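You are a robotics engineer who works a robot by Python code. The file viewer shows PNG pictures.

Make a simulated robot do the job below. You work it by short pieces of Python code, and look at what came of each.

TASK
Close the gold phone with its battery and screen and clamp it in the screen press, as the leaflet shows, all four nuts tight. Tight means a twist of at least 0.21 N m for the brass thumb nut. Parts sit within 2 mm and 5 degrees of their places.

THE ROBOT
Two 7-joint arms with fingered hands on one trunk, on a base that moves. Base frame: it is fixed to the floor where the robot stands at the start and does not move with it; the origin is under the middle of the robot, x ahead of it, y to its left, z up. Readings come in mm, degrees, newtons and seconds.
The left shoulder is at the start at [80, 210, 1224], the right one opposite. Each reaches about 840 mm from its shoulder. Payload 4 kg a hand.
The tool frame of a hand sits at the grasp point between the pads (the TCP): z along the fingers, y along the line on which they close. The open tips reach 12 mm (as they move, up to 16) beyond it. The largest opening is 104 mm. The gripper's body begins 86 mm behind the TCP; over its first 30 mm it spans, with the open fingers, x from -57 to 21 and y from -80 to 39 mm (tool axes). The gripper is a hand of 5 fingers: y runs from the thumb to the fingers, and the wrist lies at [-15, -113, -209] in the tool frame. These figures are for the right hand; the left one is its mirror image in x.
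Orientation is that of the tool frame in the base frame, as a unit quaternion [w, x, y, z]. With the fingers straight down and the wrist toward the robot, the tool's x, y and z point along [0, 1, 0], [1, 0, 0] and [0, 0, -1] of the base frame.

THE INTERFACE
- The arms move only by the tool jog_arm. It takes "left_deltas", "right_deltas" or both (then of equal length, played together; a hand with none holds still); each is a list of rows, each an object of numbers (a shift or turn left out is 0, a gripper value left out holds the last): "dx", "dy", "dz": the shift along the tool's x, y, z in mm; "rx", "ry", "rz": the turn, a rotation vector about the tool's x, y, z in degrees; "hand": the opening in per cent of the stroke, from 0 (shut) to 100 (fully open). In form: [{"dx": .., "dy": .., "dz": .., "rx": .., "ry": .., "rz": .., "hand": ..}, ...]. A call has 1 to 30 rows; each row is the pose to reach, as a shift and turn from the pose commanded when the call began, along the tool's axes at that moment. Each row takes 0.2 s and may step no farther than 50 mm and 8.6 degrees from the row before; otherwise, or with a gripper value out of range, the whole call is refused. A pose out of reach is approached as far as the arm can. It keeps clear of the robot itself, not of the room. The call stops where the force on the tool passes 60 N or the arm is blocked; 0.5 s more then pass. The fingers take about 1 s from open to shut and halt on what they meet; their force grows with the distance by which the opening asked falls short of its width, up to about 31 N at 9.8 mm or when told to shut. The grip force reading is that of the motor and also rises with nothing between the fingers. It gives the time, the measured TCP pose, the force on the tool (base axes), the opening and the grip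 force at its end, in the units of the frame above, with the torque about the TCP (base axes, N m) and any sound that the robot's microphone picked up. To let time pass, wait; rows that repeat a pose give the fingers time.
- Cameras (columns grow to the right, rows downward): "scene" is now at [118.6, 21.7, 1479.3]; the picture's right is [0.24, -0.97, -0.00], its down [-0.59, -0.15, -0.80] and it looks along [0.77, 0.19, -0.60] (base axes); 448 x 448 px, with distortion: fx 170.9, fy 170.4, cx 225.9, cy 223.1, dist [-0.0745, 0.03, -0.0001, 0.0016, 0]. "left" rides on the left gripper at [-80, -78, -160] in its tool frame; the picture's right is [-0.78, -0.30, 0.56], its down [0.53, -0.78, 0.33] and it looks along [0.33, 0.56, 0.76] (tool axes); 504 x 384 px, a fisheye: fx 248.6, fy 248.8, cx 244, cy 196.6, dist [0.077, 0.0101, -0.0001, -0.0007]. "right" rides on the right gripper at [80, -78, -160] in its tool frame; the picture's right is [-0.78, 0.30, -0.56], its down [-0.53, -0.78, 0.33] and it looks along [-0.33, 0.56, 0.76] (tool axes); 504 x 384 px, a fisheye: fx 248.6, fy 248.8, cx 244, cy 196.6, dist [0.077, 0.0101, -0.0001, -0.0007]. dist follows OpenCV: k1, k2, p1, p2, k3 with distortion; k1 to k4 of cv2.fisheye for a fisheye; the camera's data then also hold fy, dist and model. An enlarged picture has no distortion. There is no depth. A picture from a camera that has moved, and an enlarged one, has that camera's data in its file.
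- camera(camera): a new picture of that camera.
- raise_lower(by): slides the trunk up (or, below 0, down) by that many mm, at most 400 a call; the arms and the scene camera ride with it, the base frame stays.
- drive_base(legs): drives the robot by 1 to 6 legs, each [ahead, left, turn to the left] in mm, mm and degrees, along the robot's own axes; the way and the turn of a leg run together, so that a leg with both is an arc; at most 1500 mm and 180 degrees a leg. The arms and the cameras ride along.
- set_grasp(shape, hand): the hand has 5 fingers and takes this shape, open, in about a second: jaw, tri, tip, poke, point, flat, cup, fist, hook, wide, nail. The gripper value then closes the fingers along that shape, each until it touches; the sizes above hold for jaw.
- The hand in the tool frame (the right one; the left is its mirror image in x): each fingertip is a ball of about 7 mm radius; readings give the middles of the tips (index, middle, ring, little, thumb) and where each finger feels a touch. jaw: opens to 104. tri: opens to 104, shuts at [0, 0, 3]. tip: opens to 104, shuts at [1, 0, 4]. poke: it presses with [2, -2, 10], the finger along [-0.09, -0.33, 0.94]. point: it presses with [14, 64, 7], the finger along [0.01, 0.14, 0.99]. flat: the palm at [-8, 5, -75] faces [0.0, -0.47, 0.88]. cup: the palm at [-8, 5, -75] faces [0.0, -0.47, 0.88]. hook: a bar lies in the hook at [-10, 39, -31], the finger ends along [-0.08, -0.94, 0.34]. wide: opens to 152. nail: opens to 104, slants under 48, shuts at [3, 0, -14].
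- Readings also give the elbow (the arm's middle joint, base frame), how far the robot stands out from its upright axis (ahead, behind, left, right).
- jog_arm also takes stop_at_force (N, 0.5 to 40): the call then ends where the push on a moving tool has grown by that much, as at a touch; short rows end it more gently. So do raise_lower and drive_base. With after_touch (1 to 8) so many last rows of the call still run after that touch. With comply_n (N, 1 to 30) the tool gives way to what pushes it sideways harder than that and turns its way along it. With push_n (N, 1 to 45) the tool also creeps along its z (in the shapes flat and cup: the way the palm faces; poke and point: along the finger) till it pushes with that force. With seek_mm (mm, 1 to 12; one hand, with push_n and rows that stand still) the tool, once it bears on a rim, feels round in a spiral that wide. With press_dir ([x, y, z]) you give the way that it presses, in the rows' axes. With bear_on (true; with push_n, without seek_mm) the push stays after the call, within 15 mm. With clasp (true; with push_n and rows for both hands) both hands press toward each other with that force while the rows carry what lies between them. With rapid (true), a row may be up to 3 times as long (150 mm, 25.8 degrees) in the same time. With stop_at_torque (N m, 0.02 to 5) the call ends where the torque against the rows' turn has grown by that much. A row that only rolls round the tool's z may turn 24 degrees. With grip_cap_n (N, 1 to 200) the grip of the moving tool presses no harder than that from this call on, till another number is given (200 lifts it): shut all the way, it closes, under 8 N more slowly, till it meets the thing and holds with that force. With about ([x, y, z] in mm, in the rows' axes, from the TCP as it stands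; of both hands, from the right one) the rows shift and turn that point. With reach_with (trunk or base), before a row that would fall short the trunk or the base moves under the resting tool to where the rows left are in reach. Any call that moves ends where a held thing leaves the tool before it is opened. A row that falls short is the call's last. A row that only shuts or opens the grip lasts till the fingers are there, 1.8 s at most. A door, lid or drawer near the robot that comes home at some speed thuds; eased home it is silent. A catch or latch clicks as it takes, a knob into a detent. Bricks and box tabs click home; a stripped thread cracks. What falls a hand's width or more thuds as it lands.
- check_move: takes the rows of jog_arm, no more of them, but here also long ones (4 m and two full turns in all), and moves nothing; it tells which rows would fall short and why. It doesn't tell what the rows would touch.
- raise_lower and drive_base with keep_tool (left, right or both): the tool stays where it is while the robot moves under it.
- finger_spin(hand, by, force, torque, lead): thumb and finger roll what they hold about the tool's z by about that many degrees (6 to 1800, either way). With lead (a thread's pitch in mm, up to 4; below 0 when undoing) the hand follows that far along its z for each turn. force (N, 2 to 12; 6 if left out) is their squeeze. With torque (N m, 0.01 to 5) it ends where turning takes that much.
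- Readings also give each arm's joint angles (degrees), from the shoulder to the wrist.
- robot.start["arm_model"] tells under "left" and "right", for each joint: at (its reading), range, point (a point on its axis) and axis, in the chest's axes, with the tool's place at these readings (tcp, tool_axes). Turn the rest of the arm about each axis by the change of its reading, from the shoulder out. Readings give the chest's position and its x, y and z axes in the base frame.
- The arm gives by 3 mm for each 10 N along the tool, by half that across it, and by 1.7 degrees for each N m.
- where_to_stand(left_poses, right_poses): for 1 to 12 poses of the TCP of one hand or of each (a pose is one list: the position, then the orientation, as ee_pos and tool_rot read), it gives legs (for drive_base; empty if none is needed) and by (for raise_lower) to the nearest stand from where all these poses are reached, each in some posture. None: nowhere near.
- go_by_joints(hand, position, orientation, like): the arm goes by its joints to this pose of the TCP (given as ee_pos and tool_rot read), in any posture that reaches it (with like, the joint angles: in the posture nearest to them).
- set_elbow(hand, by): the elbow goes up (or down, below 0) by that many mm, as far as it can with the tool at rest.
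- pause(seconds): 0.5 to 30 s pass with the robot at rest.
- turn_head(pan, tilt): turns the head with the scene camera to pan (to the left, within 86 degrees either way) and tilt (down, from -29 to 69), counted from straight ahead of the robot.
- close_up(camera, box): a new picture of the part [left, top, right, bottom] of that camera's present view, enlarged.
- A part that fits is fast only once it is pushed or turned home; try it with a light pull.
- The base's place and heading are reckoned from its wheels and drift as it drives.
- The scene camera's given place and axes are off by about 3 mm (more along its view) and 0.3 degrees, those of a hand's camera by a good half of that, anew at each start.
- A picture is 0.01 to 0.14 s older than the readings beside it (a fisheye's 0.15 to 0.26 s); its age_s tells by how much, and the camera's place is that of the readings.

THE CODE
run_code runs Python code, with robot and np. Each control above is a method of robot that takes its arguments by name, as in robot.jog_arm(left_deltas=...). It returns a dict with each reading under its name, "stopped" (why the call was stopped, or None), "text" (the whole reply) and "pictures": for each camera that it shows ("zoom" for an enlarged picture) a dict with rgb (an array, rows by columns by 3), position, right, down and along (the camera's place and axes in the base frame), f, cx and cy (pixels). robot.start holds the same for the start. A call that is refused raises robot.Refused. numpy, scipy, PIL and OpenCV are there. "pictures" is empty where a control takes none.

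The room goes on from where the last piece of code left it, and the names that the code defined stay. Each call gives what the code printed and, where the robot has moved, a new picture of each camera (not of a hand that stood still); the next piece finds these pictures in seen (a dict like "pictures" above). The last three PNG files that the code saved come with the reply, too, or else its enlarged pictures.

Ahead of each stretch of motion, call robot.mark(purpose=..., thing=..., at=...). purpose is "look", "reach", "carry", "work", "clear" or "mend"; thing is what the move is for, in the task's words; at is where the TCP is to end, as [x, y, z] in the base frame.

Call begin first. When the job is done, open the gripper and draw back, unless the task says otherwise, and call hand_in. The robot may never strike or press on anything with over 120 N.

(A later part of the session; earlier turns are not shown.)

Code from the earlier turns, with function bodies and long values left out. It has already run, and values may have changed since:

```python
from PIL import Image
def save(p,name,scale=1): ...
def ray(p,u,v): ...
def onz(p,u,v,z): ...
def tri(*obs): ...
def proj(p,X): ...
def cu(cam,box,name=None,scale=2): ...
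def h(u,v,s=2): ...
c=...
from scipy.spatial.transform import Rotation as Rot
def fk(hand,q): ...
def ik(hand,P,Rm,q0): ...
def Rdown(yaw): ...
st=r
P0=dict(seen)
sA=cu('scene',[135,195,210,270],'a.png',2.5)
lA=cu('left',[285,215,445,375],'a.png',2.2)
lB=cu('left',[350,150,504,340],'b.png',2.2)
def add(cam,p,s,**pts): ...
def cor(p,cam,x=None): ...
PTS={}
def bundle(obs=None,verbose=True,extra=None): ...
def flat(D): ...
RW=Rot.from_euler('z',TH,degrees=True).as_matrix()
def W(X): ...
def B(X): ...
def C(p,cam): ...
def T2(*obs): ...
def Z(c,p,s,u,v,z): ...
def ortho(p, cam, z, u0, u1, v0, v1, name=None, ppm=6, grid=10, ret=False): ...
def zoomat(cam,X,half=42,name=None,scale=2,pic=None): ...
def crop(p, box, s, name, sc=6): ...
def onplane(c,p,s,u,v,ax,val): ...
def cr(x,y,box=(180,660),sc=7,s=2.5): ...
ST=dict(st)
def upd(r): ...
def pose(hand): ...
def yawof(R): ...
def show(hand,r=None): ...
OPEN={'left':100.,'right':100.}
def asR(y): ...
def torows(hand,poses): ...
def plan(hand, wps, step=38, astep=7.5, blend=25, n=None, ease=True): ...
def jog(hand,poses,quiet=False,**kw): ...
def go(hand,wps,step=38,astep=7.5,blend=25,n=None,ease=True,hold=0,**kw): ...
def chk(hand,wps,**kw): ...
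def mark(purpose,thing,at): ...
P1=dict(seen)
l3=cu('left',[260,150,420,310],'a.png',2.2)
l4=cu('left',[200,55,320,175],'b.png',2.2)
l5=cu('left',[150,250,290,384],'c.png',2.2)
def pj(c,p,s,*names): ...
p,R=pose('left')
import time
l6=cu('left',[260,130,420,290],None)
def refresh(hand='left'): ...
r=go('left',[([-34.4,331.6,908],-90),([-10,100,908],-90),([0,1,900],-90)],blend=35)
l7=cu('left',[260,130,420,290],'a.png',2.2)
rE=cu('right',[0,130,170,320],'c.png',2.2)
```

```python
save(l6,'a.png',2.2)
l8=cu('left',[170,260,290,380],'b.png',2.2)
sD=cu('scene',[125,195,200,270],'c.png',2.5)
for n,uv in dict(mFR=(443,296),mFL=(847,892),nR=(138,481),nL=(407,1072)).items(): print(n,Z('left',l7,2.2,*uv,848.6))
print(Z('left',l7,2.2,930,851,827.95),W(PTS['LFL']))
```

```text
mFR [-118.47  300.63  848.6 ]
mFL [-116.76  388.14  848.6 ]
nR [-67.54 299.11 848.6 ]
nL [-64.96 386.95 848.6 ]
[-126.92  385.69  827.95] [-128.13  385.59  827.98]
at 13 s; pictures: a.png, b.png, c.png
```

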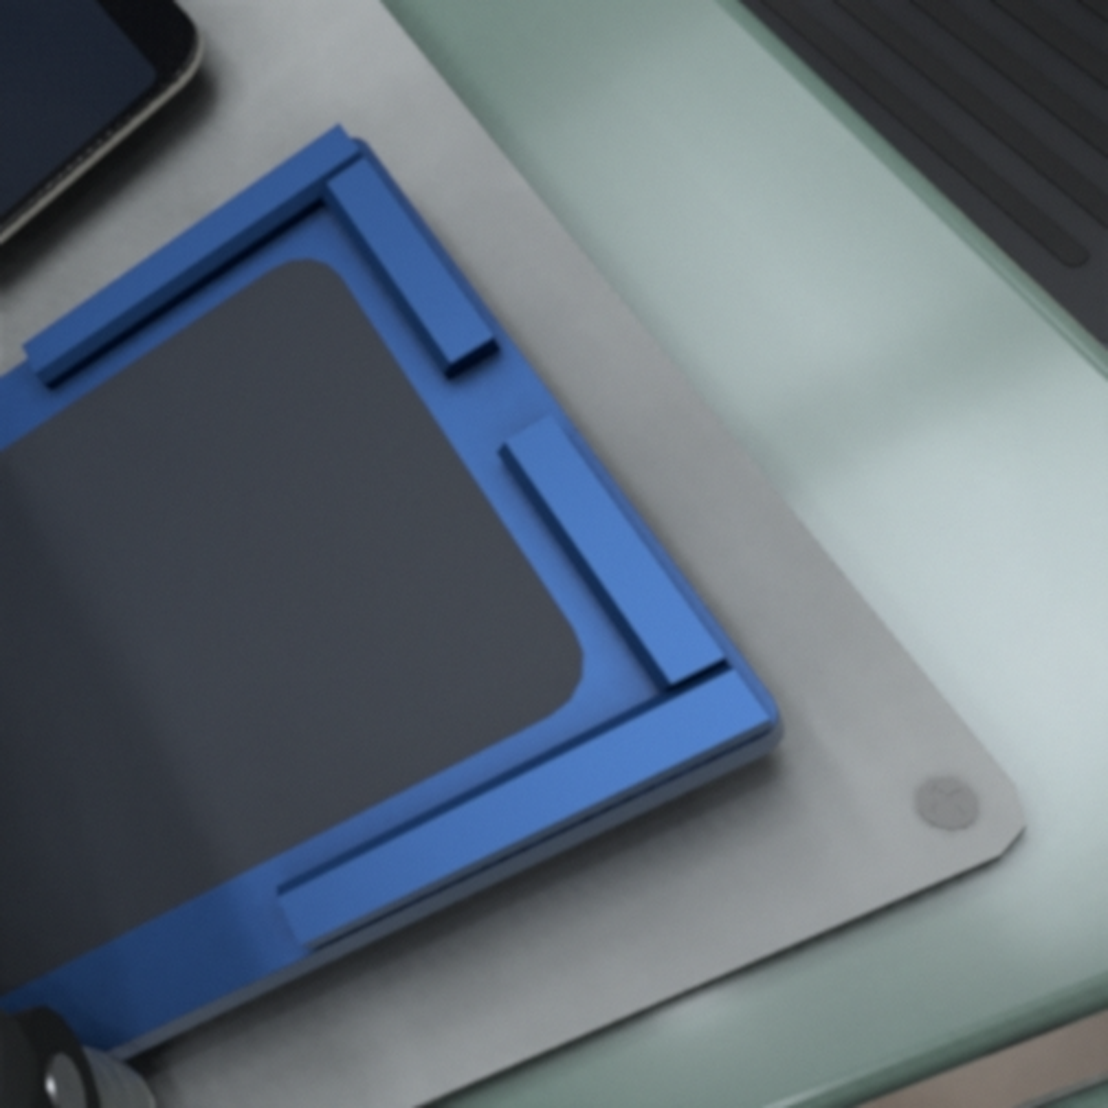

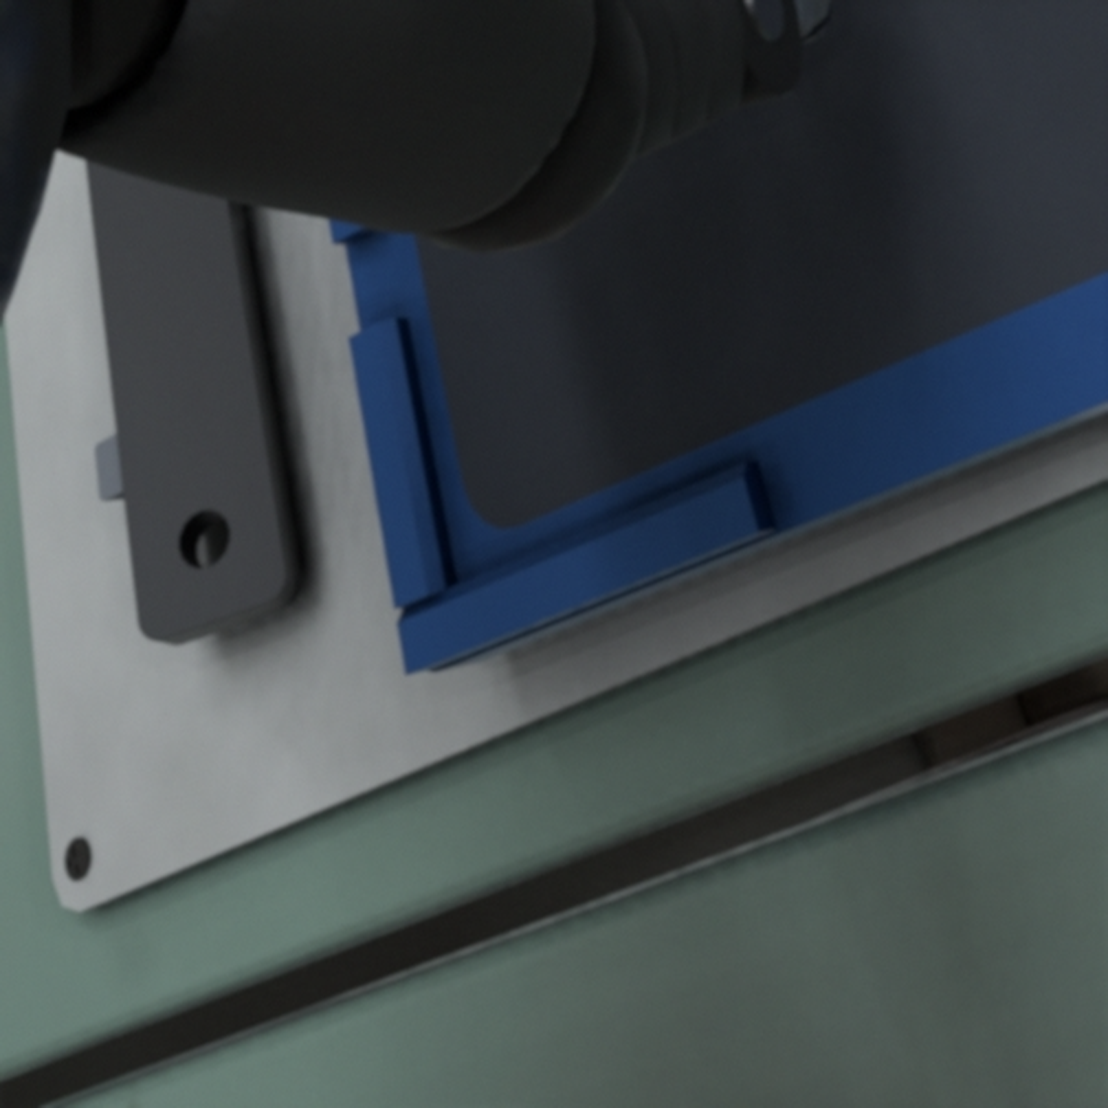

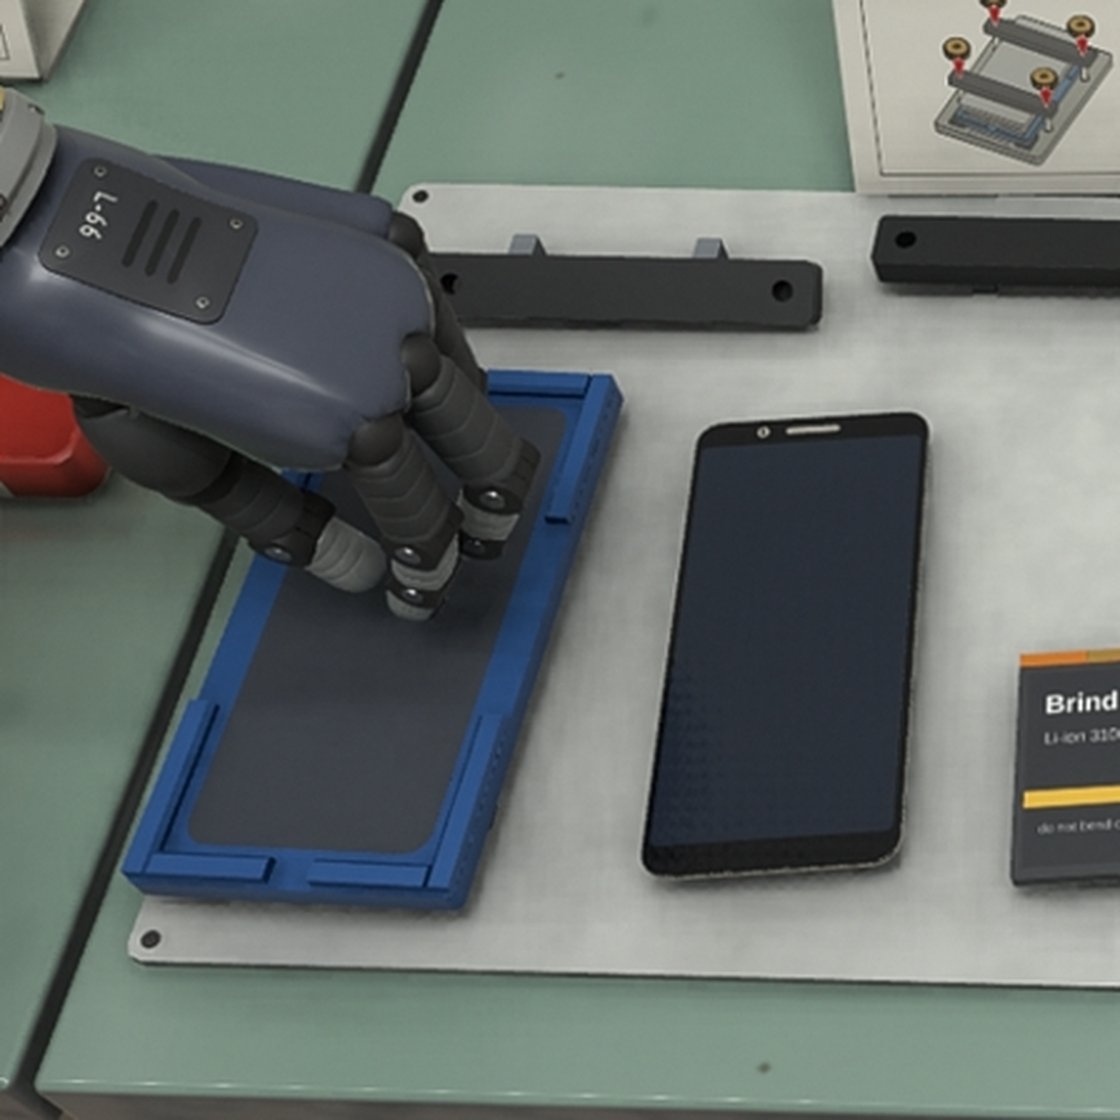

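```python
def vert(c,p,s,top,bot,z):
    t=Z(c,p,s,*top,z); o,d=ray(cor(p,c),*h(*bot,s)); o=W(o); d=d@RW
    k=((t-o)[:2]@d[:2])/(d[:2]@d[:2]); return t,o+k*d
print('wall',vert('left',l6,2.2,(23,345),(28,363),848.6))
print('wall',vert('left',l7,2.2,(138,481),(141,495),848.6))
t=Z('left',l6,2.2,200,1010,844); print(t,onplane('left',l6,2.2,208,1023,1,t[1]))
t=Z('scene',sD,2.5,125,872,848.6); print(t,onplane('scene',sD,2.5,137,893,0,t[0]-0.5))
t=Z('scene',sD,2.5,613,376,848.6); print(t,onplane('scene',sD,2.5,623,401,1,t[1]-0.5))
for uv in [(290,878),(290,893),(290,900)]: print(uv,onplane('scene',sD,2.5,*uv,0,-118.5))
im=crop(sD,[100,780,520,960],2.5,None,6); Image.fromarray(np.uint8(255*(np.array(im)/255.)**0.6)).save('c.png')
# camera mounts in the tool frames, so that a picture gives the settled tool pose
def camR(p):
    U,_,Vt=np.linalg.svd(np.stack([p['right'],p['down'],p['along']],1)); return U@Vt
MNT={}
for hd in ('left','right'):
    acc=[]
    for s_,p_ in ((robot.start,robot.start['pictures'][hd]),(st,P0[hd])):
        q=s_[hd+'_tool_rot']; R=Rot.from_quat([q[1],q[2],q[3],q[0]]).as_matrix()
        acc.append((R.T@(p_['position']-np.array(s_[hd+'_ee_pos'])),R.T@camR(p_)))
        print(hd,acc[-1][0],Rot.from_matrix(acc[-1][1]).as_rotvec(degrees=True))
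    MNT[hd]=acc
print(seen['left']['position'],l7['position'],l8['position'],l6['position'])
for n,uv in dict(mBL=(406,672),nBL=(757,531)).items(): print(n,Z('left',l8,2.2,*uv,848.6))
print(Z('left',l8,2.2,78,858,827.95),W(PTS['LBL']))
```

```text
wall (array([-67.58, 288.08, 848.6 ]), array([-66.11, 288.67, 845.18]))
wall (array([-67.54, 299.11, 848.6 ]), array([-66.2 , 299.72, 845.54]))
[-51.81 376.87 844.  ] [-48.69 376.87 835.09]
[-117.04  386.79  848.6 ] [-117.54  389.19  836.02]
[ 48.7  294.42 848.6 ] [ 46.65 293.92 838.32]
(290, 878) [-118.5   341.07  850.62]
(290, 893) [-118.5   345.11  840.75]
(290, 900) [-118.5   347.03  836.06]
left [ -78.9   -77.45 -158.18] [ -38.64  -38.64 -143.67]
left [ -81.06  -77.23 -159.2 ] [ -38.49  -38.34 -143.55]
right [  79.9   -78.15 -160.18] [-38.59  38.6  143.59]
right [  78.62  -78.16 -160.14] [-38.73  38.5  143.52]
[ 537.7  511.4 1033.3] [ 537.7  511.3 1033.3] [ 537.7  511.4 1033.3] [ 538.   513.  1005.3]
mBL [ 51.56 383.63 848.6 ]
nBL [ -0.  385.1 848.6]
[135.46 385.54 827.95] [135.61 385.43 827.93]
at 13 s; pictures: c.png
```

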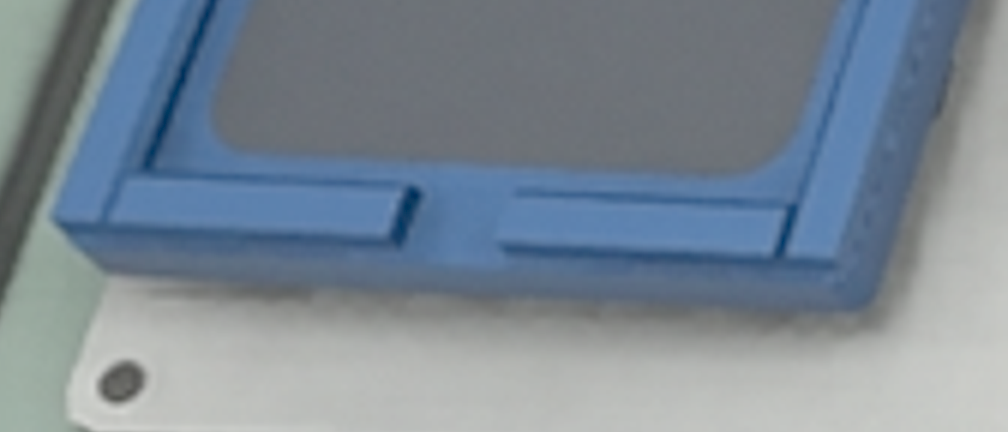

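```python
rvm=np.array([38.6,38.6,143.6])
MR={'left':Rot.from_rotvec(np.radians([-38.6,-38.6,-143.6])).as_matrix(),'right':Rot.from_rotvec(np.radians([-38.6,38.6,143.6])).as_matrix()}
MP={'left':np.array([-80,-78,-160.]),'right':np.array([80,-78,-160.])}
def toolfrom(hd,p):
    R=camR(p)@MR[hd].T; return W(p['position']-R@MP[hd]),RW.T@R
for nm,hd,p_,rd in [('start','left',robot.start['pictures']['left'],W(robot.start['left_ee_pos'])),('P0','left',P0['left'],W(st['left_ee_pos'])),('P1','left',P1['left'],[-36.11,332.25,886.3]),('l6','left',l6,[-34.37,331.48,845.8]),('r','left',r['pictures']['left'],W(r['left_ee_pos'])),('seen','left',seen['left'],W(r['left_ee_pos'])),('start','right',robot.start['pictures']['right'],W(robot.start['right_ee_pos'])),('P0','right',P0['right'],W(st['right_ee_pos'])),('rE','right',rE,W(r['right_ee_pos']))]:
    p,R=toolfrom(hd,p_); print(nm,hd,p,np.array(rd),p-rd,'yaw %.2f'%yawof(R),np.degrees(R[:2,2]))
print(r['pictures'].keys()); print(r['text'])
c=robot.camera(camera='left'); print(c['text'],c['taken'])
```

```text
Traceback (most recent call last):
  File "code21", line 7, in <module>
    for nm,hd,p_,rd in [('start','left',robot.start['pictures']['left'],W(robot.start['left_ee_pos'])),('P0','left',P0['left'],W(st['left_ee_pos'])),('P1','left',P1['left'],[-36.11,332.25,886.3]),('l6','left',l6,[-34.37,331.48,845.8]),('r','left',r['pictures']['left'],W(r['left_ee_pos'])),('seen','left',seen['left'],W(r['left_ee_pos'])),('start','right',robot.start['pictures']['right'],W(robot.start['right_ee_pos'])),('P0','right',P0['right'],W(st['right_ee_pos'])),('rE','right',rE,W(r['right_ee_pos']))]:
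                                                                                                                                                                                                                                                       ~~~~~~~~~~~~~^^^^^^^^
KeyError: 'left'
at 13 s; pictures: none, as the robot has not moved
```

```python
for nm,hd,p_,rd in [('start','left',robot.start['pictures']['left'],W(robot.start['left_ee_pos'])),('P0','left',P0['left'],W(st['left_ee_pos'])),('P1','left',P1['left'],[-36.11,332.25,886.3]),('l6','left',l6,[-34.37,331.48,845.8]),('l8','left',l8,W(r['left_ee_pos'])),('start','right',robot.start['pictures']['right'],W(robot.start['right_ee_pos'])),('P0','right',P0['right'],W(st['right_ee_pos'])),('rE','right',rE,W(r['right_ee_pos']))]:
    p,R=toolfrom(hd,p_); print(nm,hd,p,np.array(rd),p-rd,'yaw %.2f'%yawof(R),np.degrees(R[:2,2]))
print(r['pictures'].keys()); print(r['text'])
c=robot.camera(camera='left'); print(c['text'],c['taken'])
```

```text
start left [-201.44  204.8  1102.61] [-202.41  203.95 1104.4 ] [ 0.97  0.85 -1.79] yaw -24.12 [-0.12  0.04]
P0 left [  41.3   315.22 1103.92] [  40.96  316.37 1105.  ] [ 0.35 -1.15 -1.08] yaw 1.70 [-0.21  0.  ]
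P1 left [-35.81 331.59 885.6 ] [-36.11 332.25 886.3 ] [ 0.3  -0.66 -0.7 ] yaw -90.15 [-0.09  0.06]
l6 left [-34.44 331.16 845.46] [-34.37 331.48 845.8 ] [-0.07 -0.32 -0.34] yaw -90.18 [0.23 0.12]
l8 left [-35.31 329.61 873.59] [-35.65 329.86 872.9 ] [ 0.34 -0.25  0.69] yaw -90.22 [0.27 0.06]
start right [-427.78 -230.08 1065.57] [-427.62 -230.07 1065.4 ] [-0.17 -0.01  0.17] yaw -24.19 [-0.15  0.07]
P0 right [  27.69 -173.81 1065.36] [  27.88 -172.09 1065.1 ] [-0.19 -1.71  0.26] yaw 1.72 [-0.2 -0.1]
rE right [  27.8  -173.36 1065.38] [  28.48 -171.49 1065.2 ] [-0.68 -1.88  0.18] yaw 1.72 [-0.2  -0.12]
dict_keys([])
time_s: 12.2
left_ee_pos: [642.7, 473.2, 872.9]
left_tool_rot: [0.001, 0.978, 0.209, 0.002]
left_force: [0.1, 0.4, -0.2]
left_wrist_torque: [0.0, -0.05, -0.01]
left_finger_gap: 21.2
left_grasp_force: 0.0
left_shape: tri
left_fingertips: [[-8.6, 19.6, 4.7], [8.5, 22.7, 3.8], [24.8, -6.8, -55.9], [36.5, -9.6, -62.2], [0.0, -15.8, 4.0]]
left_joint angles: [54.7, 47.5, -50.6, 68.7, 73.4, -104.1, -90.9]
left_elbow: [358.4, 431.0, 1010.7]
right_ee_pos: [906.7, 42.2, 1065.2]
right_tool_rot: [-0.001, 0.531, 0.848, -0.001]
right_force: [-0.3, 0.6, 0.3]
right_wrist_torque: [-0.02, 0.03, 0.03]
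right_finger_gap: 103.6
right_grasp_force: 0.1
right_shape: jaw
right_fingertips: [[6.2, 58.1, 3.1], [-10.4, 58.5, 4.3], [-27.6, 59.3, 0.6], [-42.9, 57.1, -18.8], [-0.2, -58.6, 2.1]]
right_joint angles: [8.8, 46.0, -10.1, 107.5, 7.6, -115.6, 6.3]
right_elbow: [714.4, -100.7, 1000.8]
left joints allow a turn about the tool's z of: [100.0, -180.0]
trunk travel left (down, up): [-598.0, 242.0]
robot x, y, heading: [359.5, -4.2, 25.6]
stands out: [591.0, 270.0, 471.0, 294.0]
chest position: [362.2, -3.0, 1223.4]
chest axes: [[0.8995, 0.4369, -0.0029], [-0.4369, 0.8995, -0.0009], [0.0022, 0.0021, 1.0]]
head pan, tilt: [0.1, 55.0]
stopped in row 3 (left hand): the held thing left the tool; the commanded pose is now the measured one
taken
at 13 s; pictures: none, as the robot has not moved
```

```python
CUR={}
def look(hand,wait=0.5):
    time.sleep(wait)
    p=robot.camera(camera=hand)['pictures'][hand]; CUR[hand]=toolfrom(hand,p)
    P,R=CUR[hand]; print(hand,'by camera',P,'yaw %.2f'%yawof(R),np.degrees(R[:2,2])); return p
rpose=lambda hand:(W(ST[hand+'_ee_pos']),RW.T@Rot.from_quat(np.roll(ST[hand+'_tool_rot'],-1)).as_matrix())
def pose(hand): return CUR[hand] if hand in CUR else rpose(hand)
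def show(hand,r=None):
    p,R=rpose(hand); tilt=np.degrees(R[:2,2])
    print(hand,'read',p,'yaw %.2f'%yawof(R),tilt,'gap',ST[hand+'_finger_gap'],'grip',ST[hand+'_grasp_force'],'F',np.array(ST[hand+'_force'])@RW,'T',np.array(ST[hand+'_wrist_torque'])@RW,'t',ST['time_s'])
    if r is not None:
        print('\n'.join('   '+l for l in r['text'].split('\n') if not(l.startswith(('left_','right_','time_s','trunk','robot x','stands','chest','head')) or 'joints allow' in l) or (l.startswith(hand) and any(k in l for k in('fingertips','touch','mean','feel')))))
def jog(hand,poses,quiet=False,**kw):
    r=upd(robot.jog_arm(**{hand+'_deltas':torows(hand,poses)},**kw))
    if poses[-1][2] is not None: OPEN[hand]=float(poses[-1][2])
    if r['stopped'] or 'push_n' in kw or 'comply_n' in kw: CUR.pop(hand,None)
    else: CUR[hand]=(np.array(poses[-1][0],float),poses[-1][1])
    if not quiet: show(hand,r)
    return r
look('left',0); OPEN['left']=20
mark('mend','blue mould',[-33.7,342,843])
r=go('left',[([-33.7,342,873],-91.5,100)],n=4,ease=False,hold=1)
r=go('left',[([-33.7,342,846],-91.5,100)],step=18)
look('left')
r=go('left',[([-33.7,342,832],-91.5)],n=10,ease=False,stop_at_force=2.5)
look('left')
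```

```text
left by camera [-35.31 329.61 873.59] yaw -90.22 [0.27 0.06]
left read [-33.36 342.75 874.1 ] yaw -91.36 [ 0.17 -0.27] gap 96.3 grip 0.0 F [ 0.17 -0.84 -0.4 ] T [-0.01  0.04  0.  ] t 14.4
   left_fingertips: [[-8.9, 55.9, 3.7], [8.9, 59.6, 4.2], [24.8, -7.4, -55.2], [36.0, -8.0, -62.4], [-0.1, -57.5, 2.3]]
left read [-32.37 341.54 846.7 ] yaw -91.35 [ 0.06 -0.25] gap 96.7 grip 0.0 F [0.13 0.05 0.2 ] T [ 0.01 -0.03  0.02] t 15.4
   left_fingertips: [[-8.9, 55.9, 3.7], [8.9, 59.6, 4.2], [24.8, -7.4, -55.2], [36.0, -8.0, -62.4], [-0.1, -58.8, 1.2]]
left by camera [-31.96 342.31 847.01] yaw -91.26 [ 0.06 -0.02]
left read [-35.59 340.24 835.4 ] yaw -91.47 [-0.14 -0.09] gap 96.7 grip 0.1 F [ 0.62 -0.82  0.4 ] T [ 0.01 -0.03 -0.01] t 18.4
   left_fingertips: [[-9.3, 57.1, 3.9], [8.9, 59.6, 4.2], [24.8, -7.4, -55.2], [36.0, -8.0, -62.4], [-0.1, -58.8, 1.2]]
   stopped in row 9 (left hand): the force on the tool changed by as much as was asked; the commanded pose now lies on the row's line, as far along as the tool got
left by camera [-34.46 342.28 834.67] yaw -91.51 [-0.02  0.22]
at 19 s; pictures: scene, left
```

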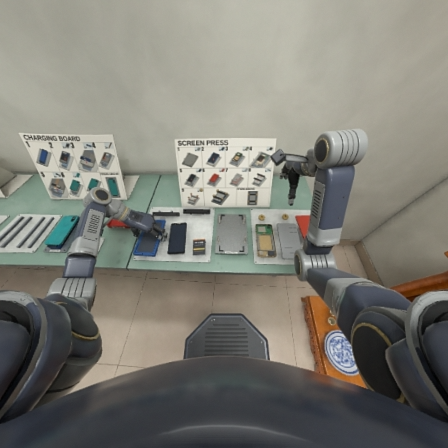

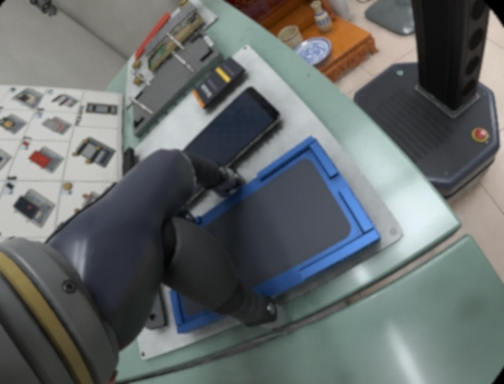

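```python
p,R=pose('left')
r=jog('left',[(p+[0.5,0,5.5],R,None)])
p,R=pose('left')
r=jog('left',[(p,R,0)],grip_cap_n=20)
look('left'); l6=cu('left',[260,130,420,290],None)
mark('carry','blue mould',[0,1,900])
p,R=pose('left')
r=go('left',[(p+[0,0,25],R)],step=10)
look('left'); l7=cu('left',[260,130,420,290],None)
Image.blend(Image.fromarray(l6['rgb']),Image.fromarray(l7['rgb']),0.5).resize((1008,1008),Image.BICUBIC).save('b.png')
```

```text
left read [-36.13 341.47 842.3 ] yaw -91.47 [-0.03 -0.11] gap 96.7 grip 0.2 F [-0.53  1.01  0.4 ] T [ 0.02 -0.03 -0.02] t 21.5
   left_fingertips: [[-9.3, 57.1, 3.9], [8.9, 59.6, 4.2], [24.8, -7.4, -55.2], [36.0, -8.0, -62.4], [-0.1, -58.8, 1.2]]
left read [-35.91 341.71 842.1 ] yaw -91.47 [-0.11  0.03] gap 89.3 grip 20.2 F [0.43 0.47 0.3 ] T [0.02 0.01 0.02] t 22.7
   left_mean force: [0.26, -0.03, 0.02]
   left_fingertips: [[-9.4, 50.0, 3.8], [9.0, 49.3, 4.1], [25.5, -7.7, -56.6], [35.9, -8.0, -62.7], [0.0, -49.8, 3.8]]
   left_touch: [[-9.0, 44.4, 3.8], [9.2, 45.2, 4.3], -, -, [0.4, -45.8, 2.3]]
left by camera [-36.04 341.98 841.5 ] yaw -91.50 [-0.05  0.09]
left read [-37.1  343.22 869.2 ] yaw -91.47 [-0.14 -0.09] gap 88.2 grip 20.1 F [-0.66  0.73 -4.  ] T [ 0.01  0.01 -0.01] t 24.0
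   left_fingertips: [[-7.6, 49.4, 4.9], [9.0, 49.3, 4.1], [25.3, -5.7, -64.6], [37.2, -5.4, -69.2], [0.0, -49.8, 3.8]]
   left_touch: [[-10.3, 44.5, 2.6], [8.9, 45.1, 3.5], -, -, [0.5, -45.6, 2.3]]
left by camera [-36.43 343.54 866.51] yaw -91.54 [-0.11  0.09]
at 24 s; pictures: scene, left, b.png
```

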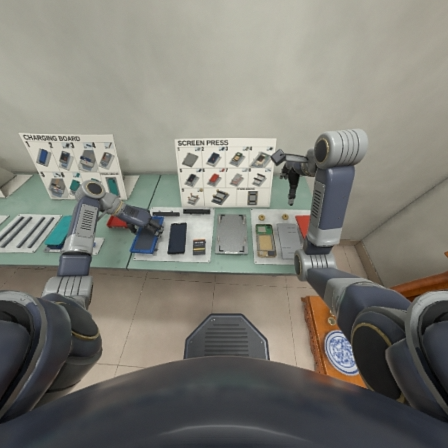

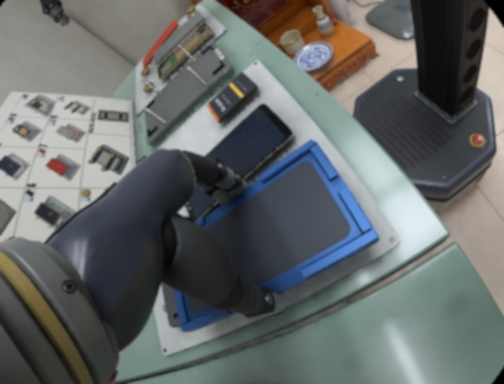

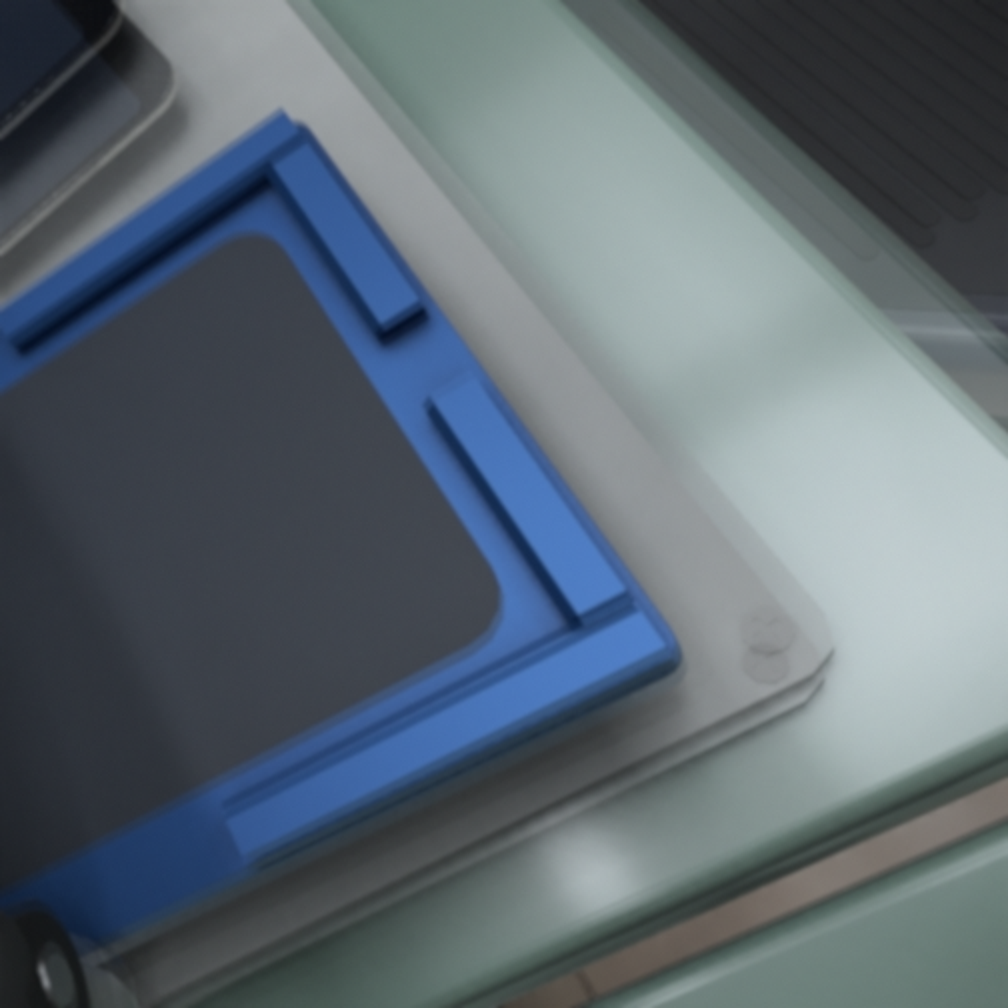

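```python
r=go('left',[([-33,335,903],-91),([-8,80,903],-90),([-2,1,896],-90)],blend=35,step=34)
look('left'); l9=cu('left',[260,130,420,290],'a.png',2.2)
l10=cu('left',[120,240,270,384],'b.png',2.2)
rE=cu('right',[0,130,170,320],'c.png',2.2)
```

```text
left read [ -1.45   0.5  894.6 ] yaw -90.07 [ 0.11 -0.02] gap 88.1 grip 19.9 F [ 0.5  -0.11 -3.9 ] T [ 0.01 -0.    0.02] t 27.5
   left_fingertips: [[-7.6, 49.4, 4.9], [9.0, 49.3, 4.1], [25.5, -4.8, -65.1], [36.7, -5.5, -71.1], [0.0, -49.8, 3.8]]
   left_touch: [[-9.0, 44.5, 3.3], [8.9, 45.5, 3.5], -, -, [0.1, -45.1, 2.5]]
left by camera [ -1.42   0.48 894.91] yaw -90.01 [0.25 0.03]
at 28 s; pictures: scene, left, a.png, b.png, c.png
```

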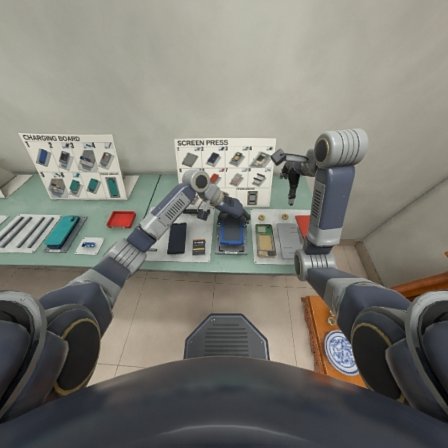

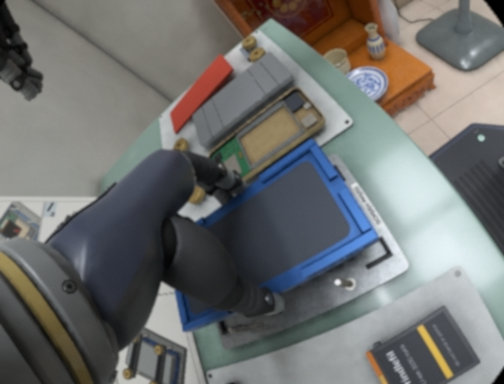

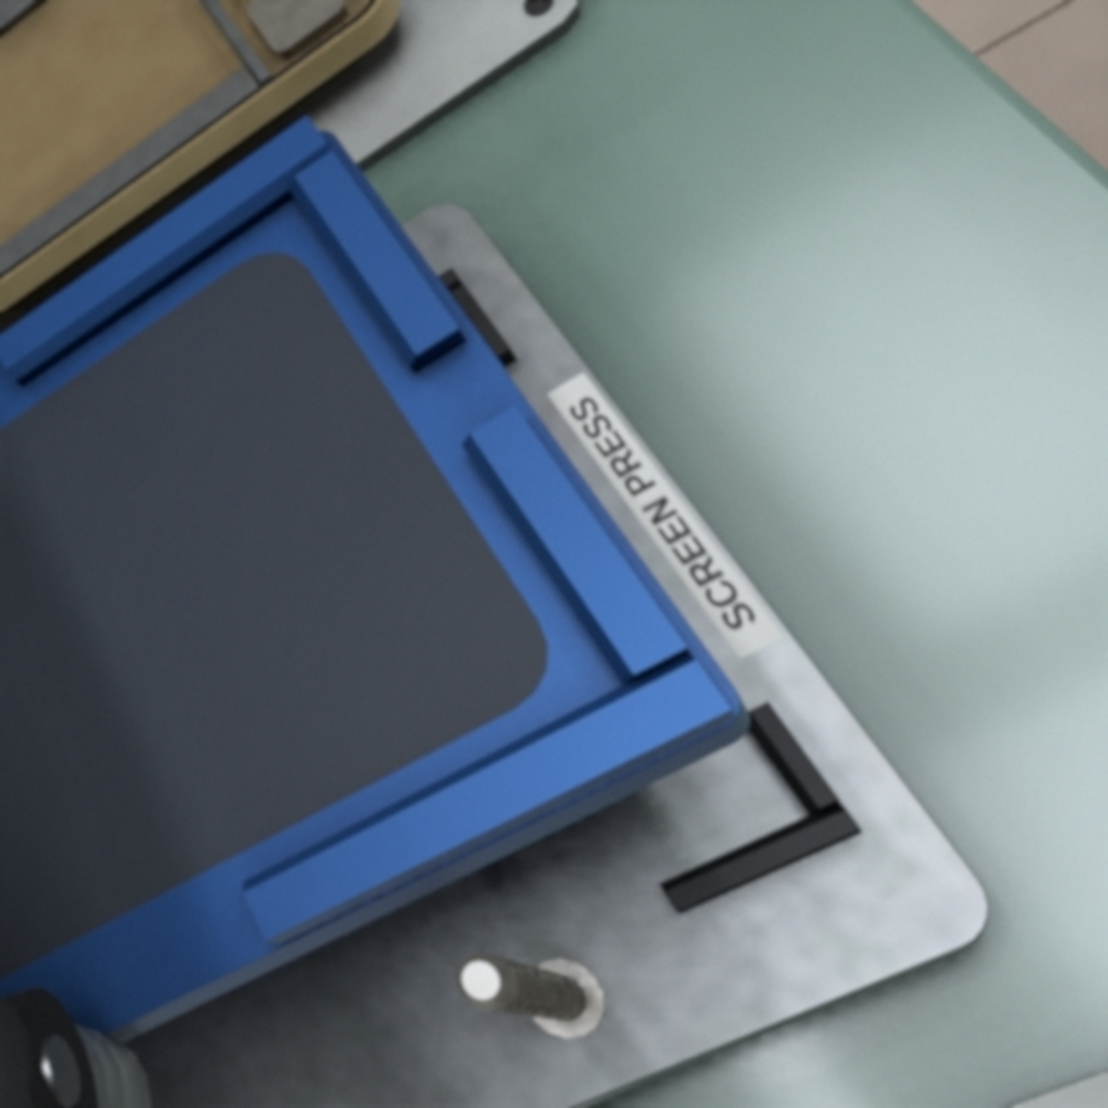

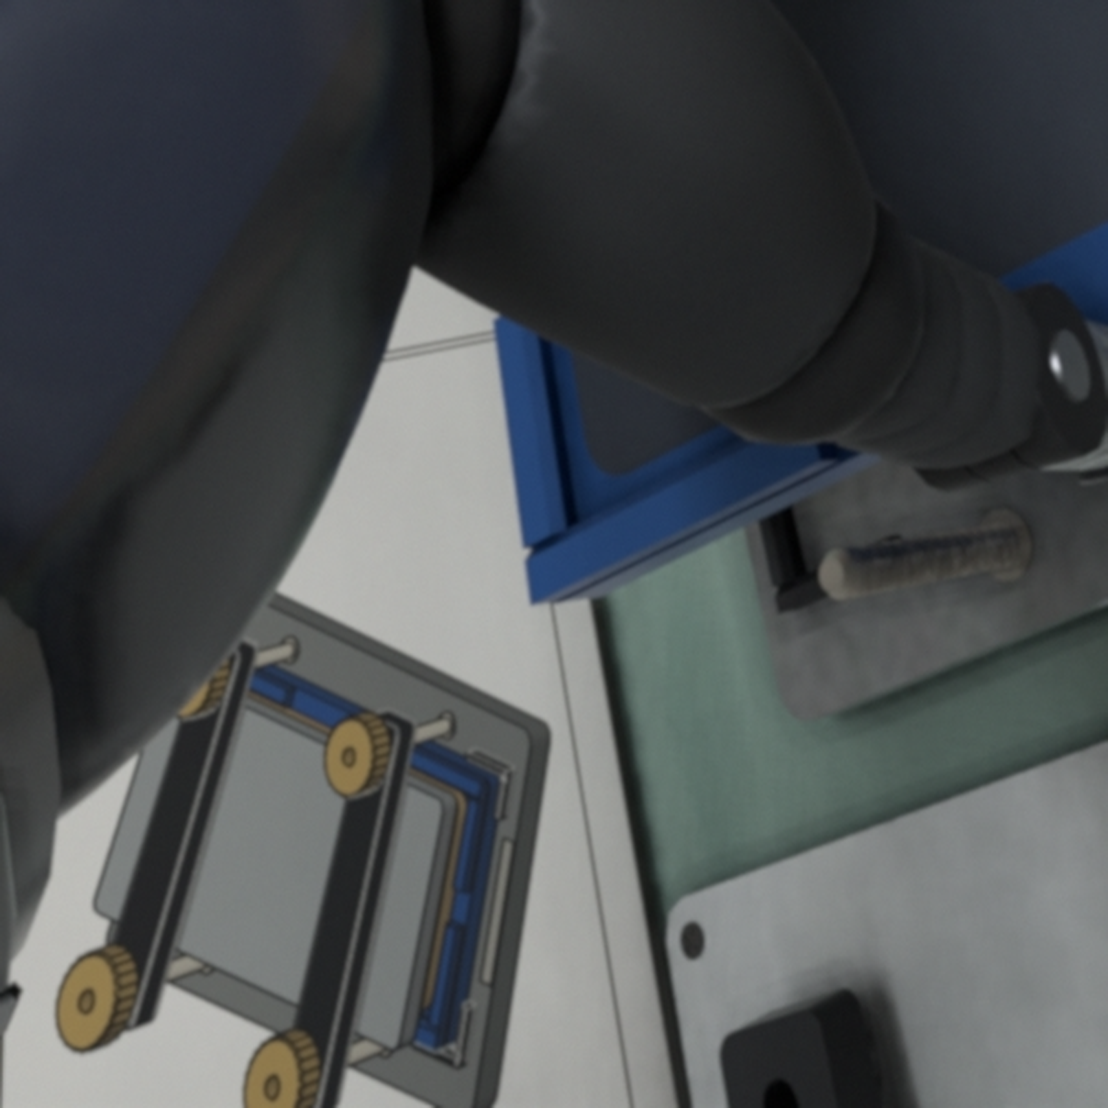

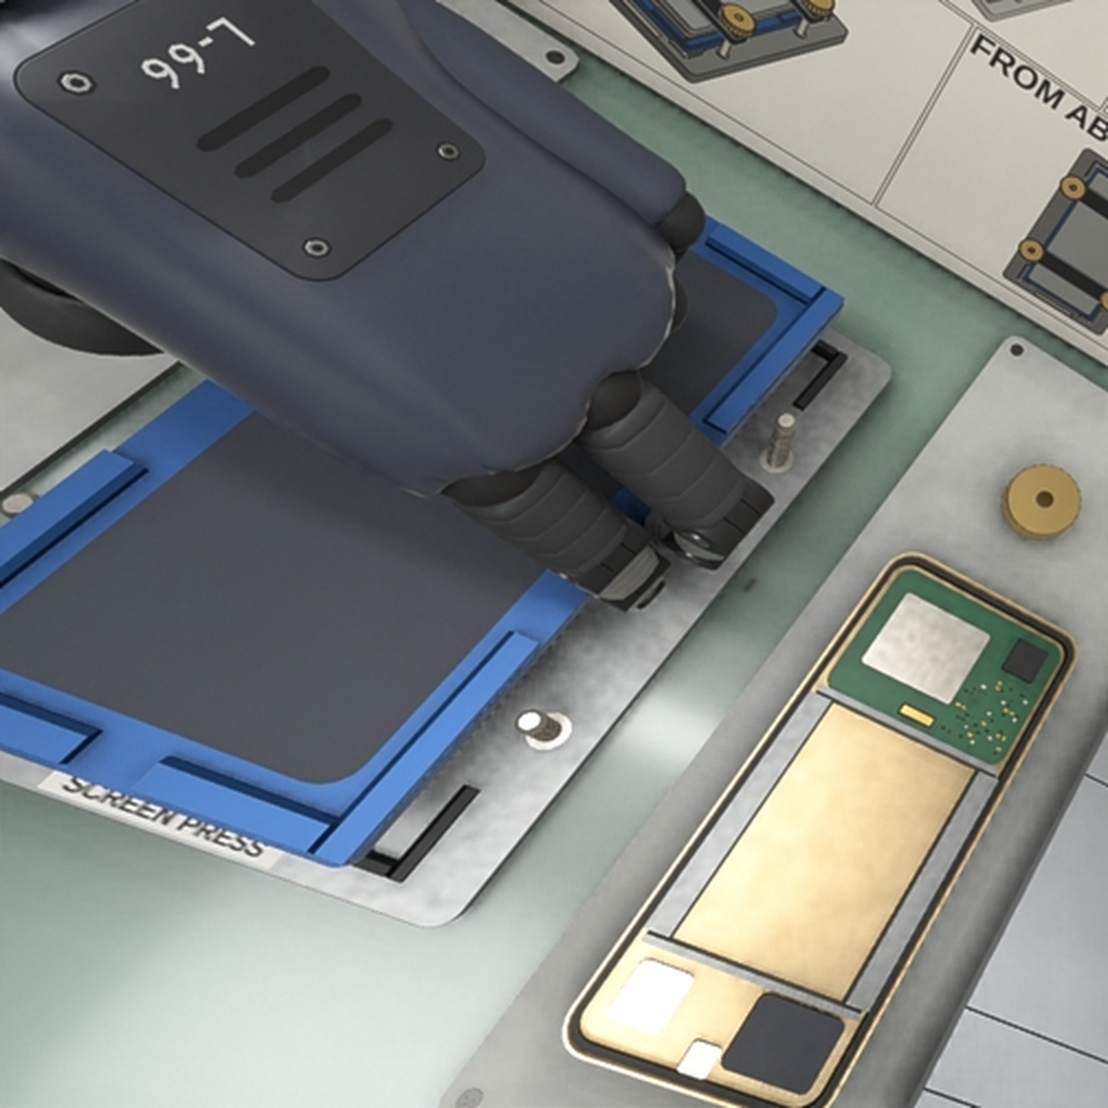

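```python
l11=cu('left',[350,240,490,380],'a.png',2.2)
l12=cu('left',[190,20,360,190],'b.png',2.2)
sE=cu('scene',[195,195,270,270],'c.png',2.5)
```

```text
at 28 s; pictures: a.png, b.png, c.png
```

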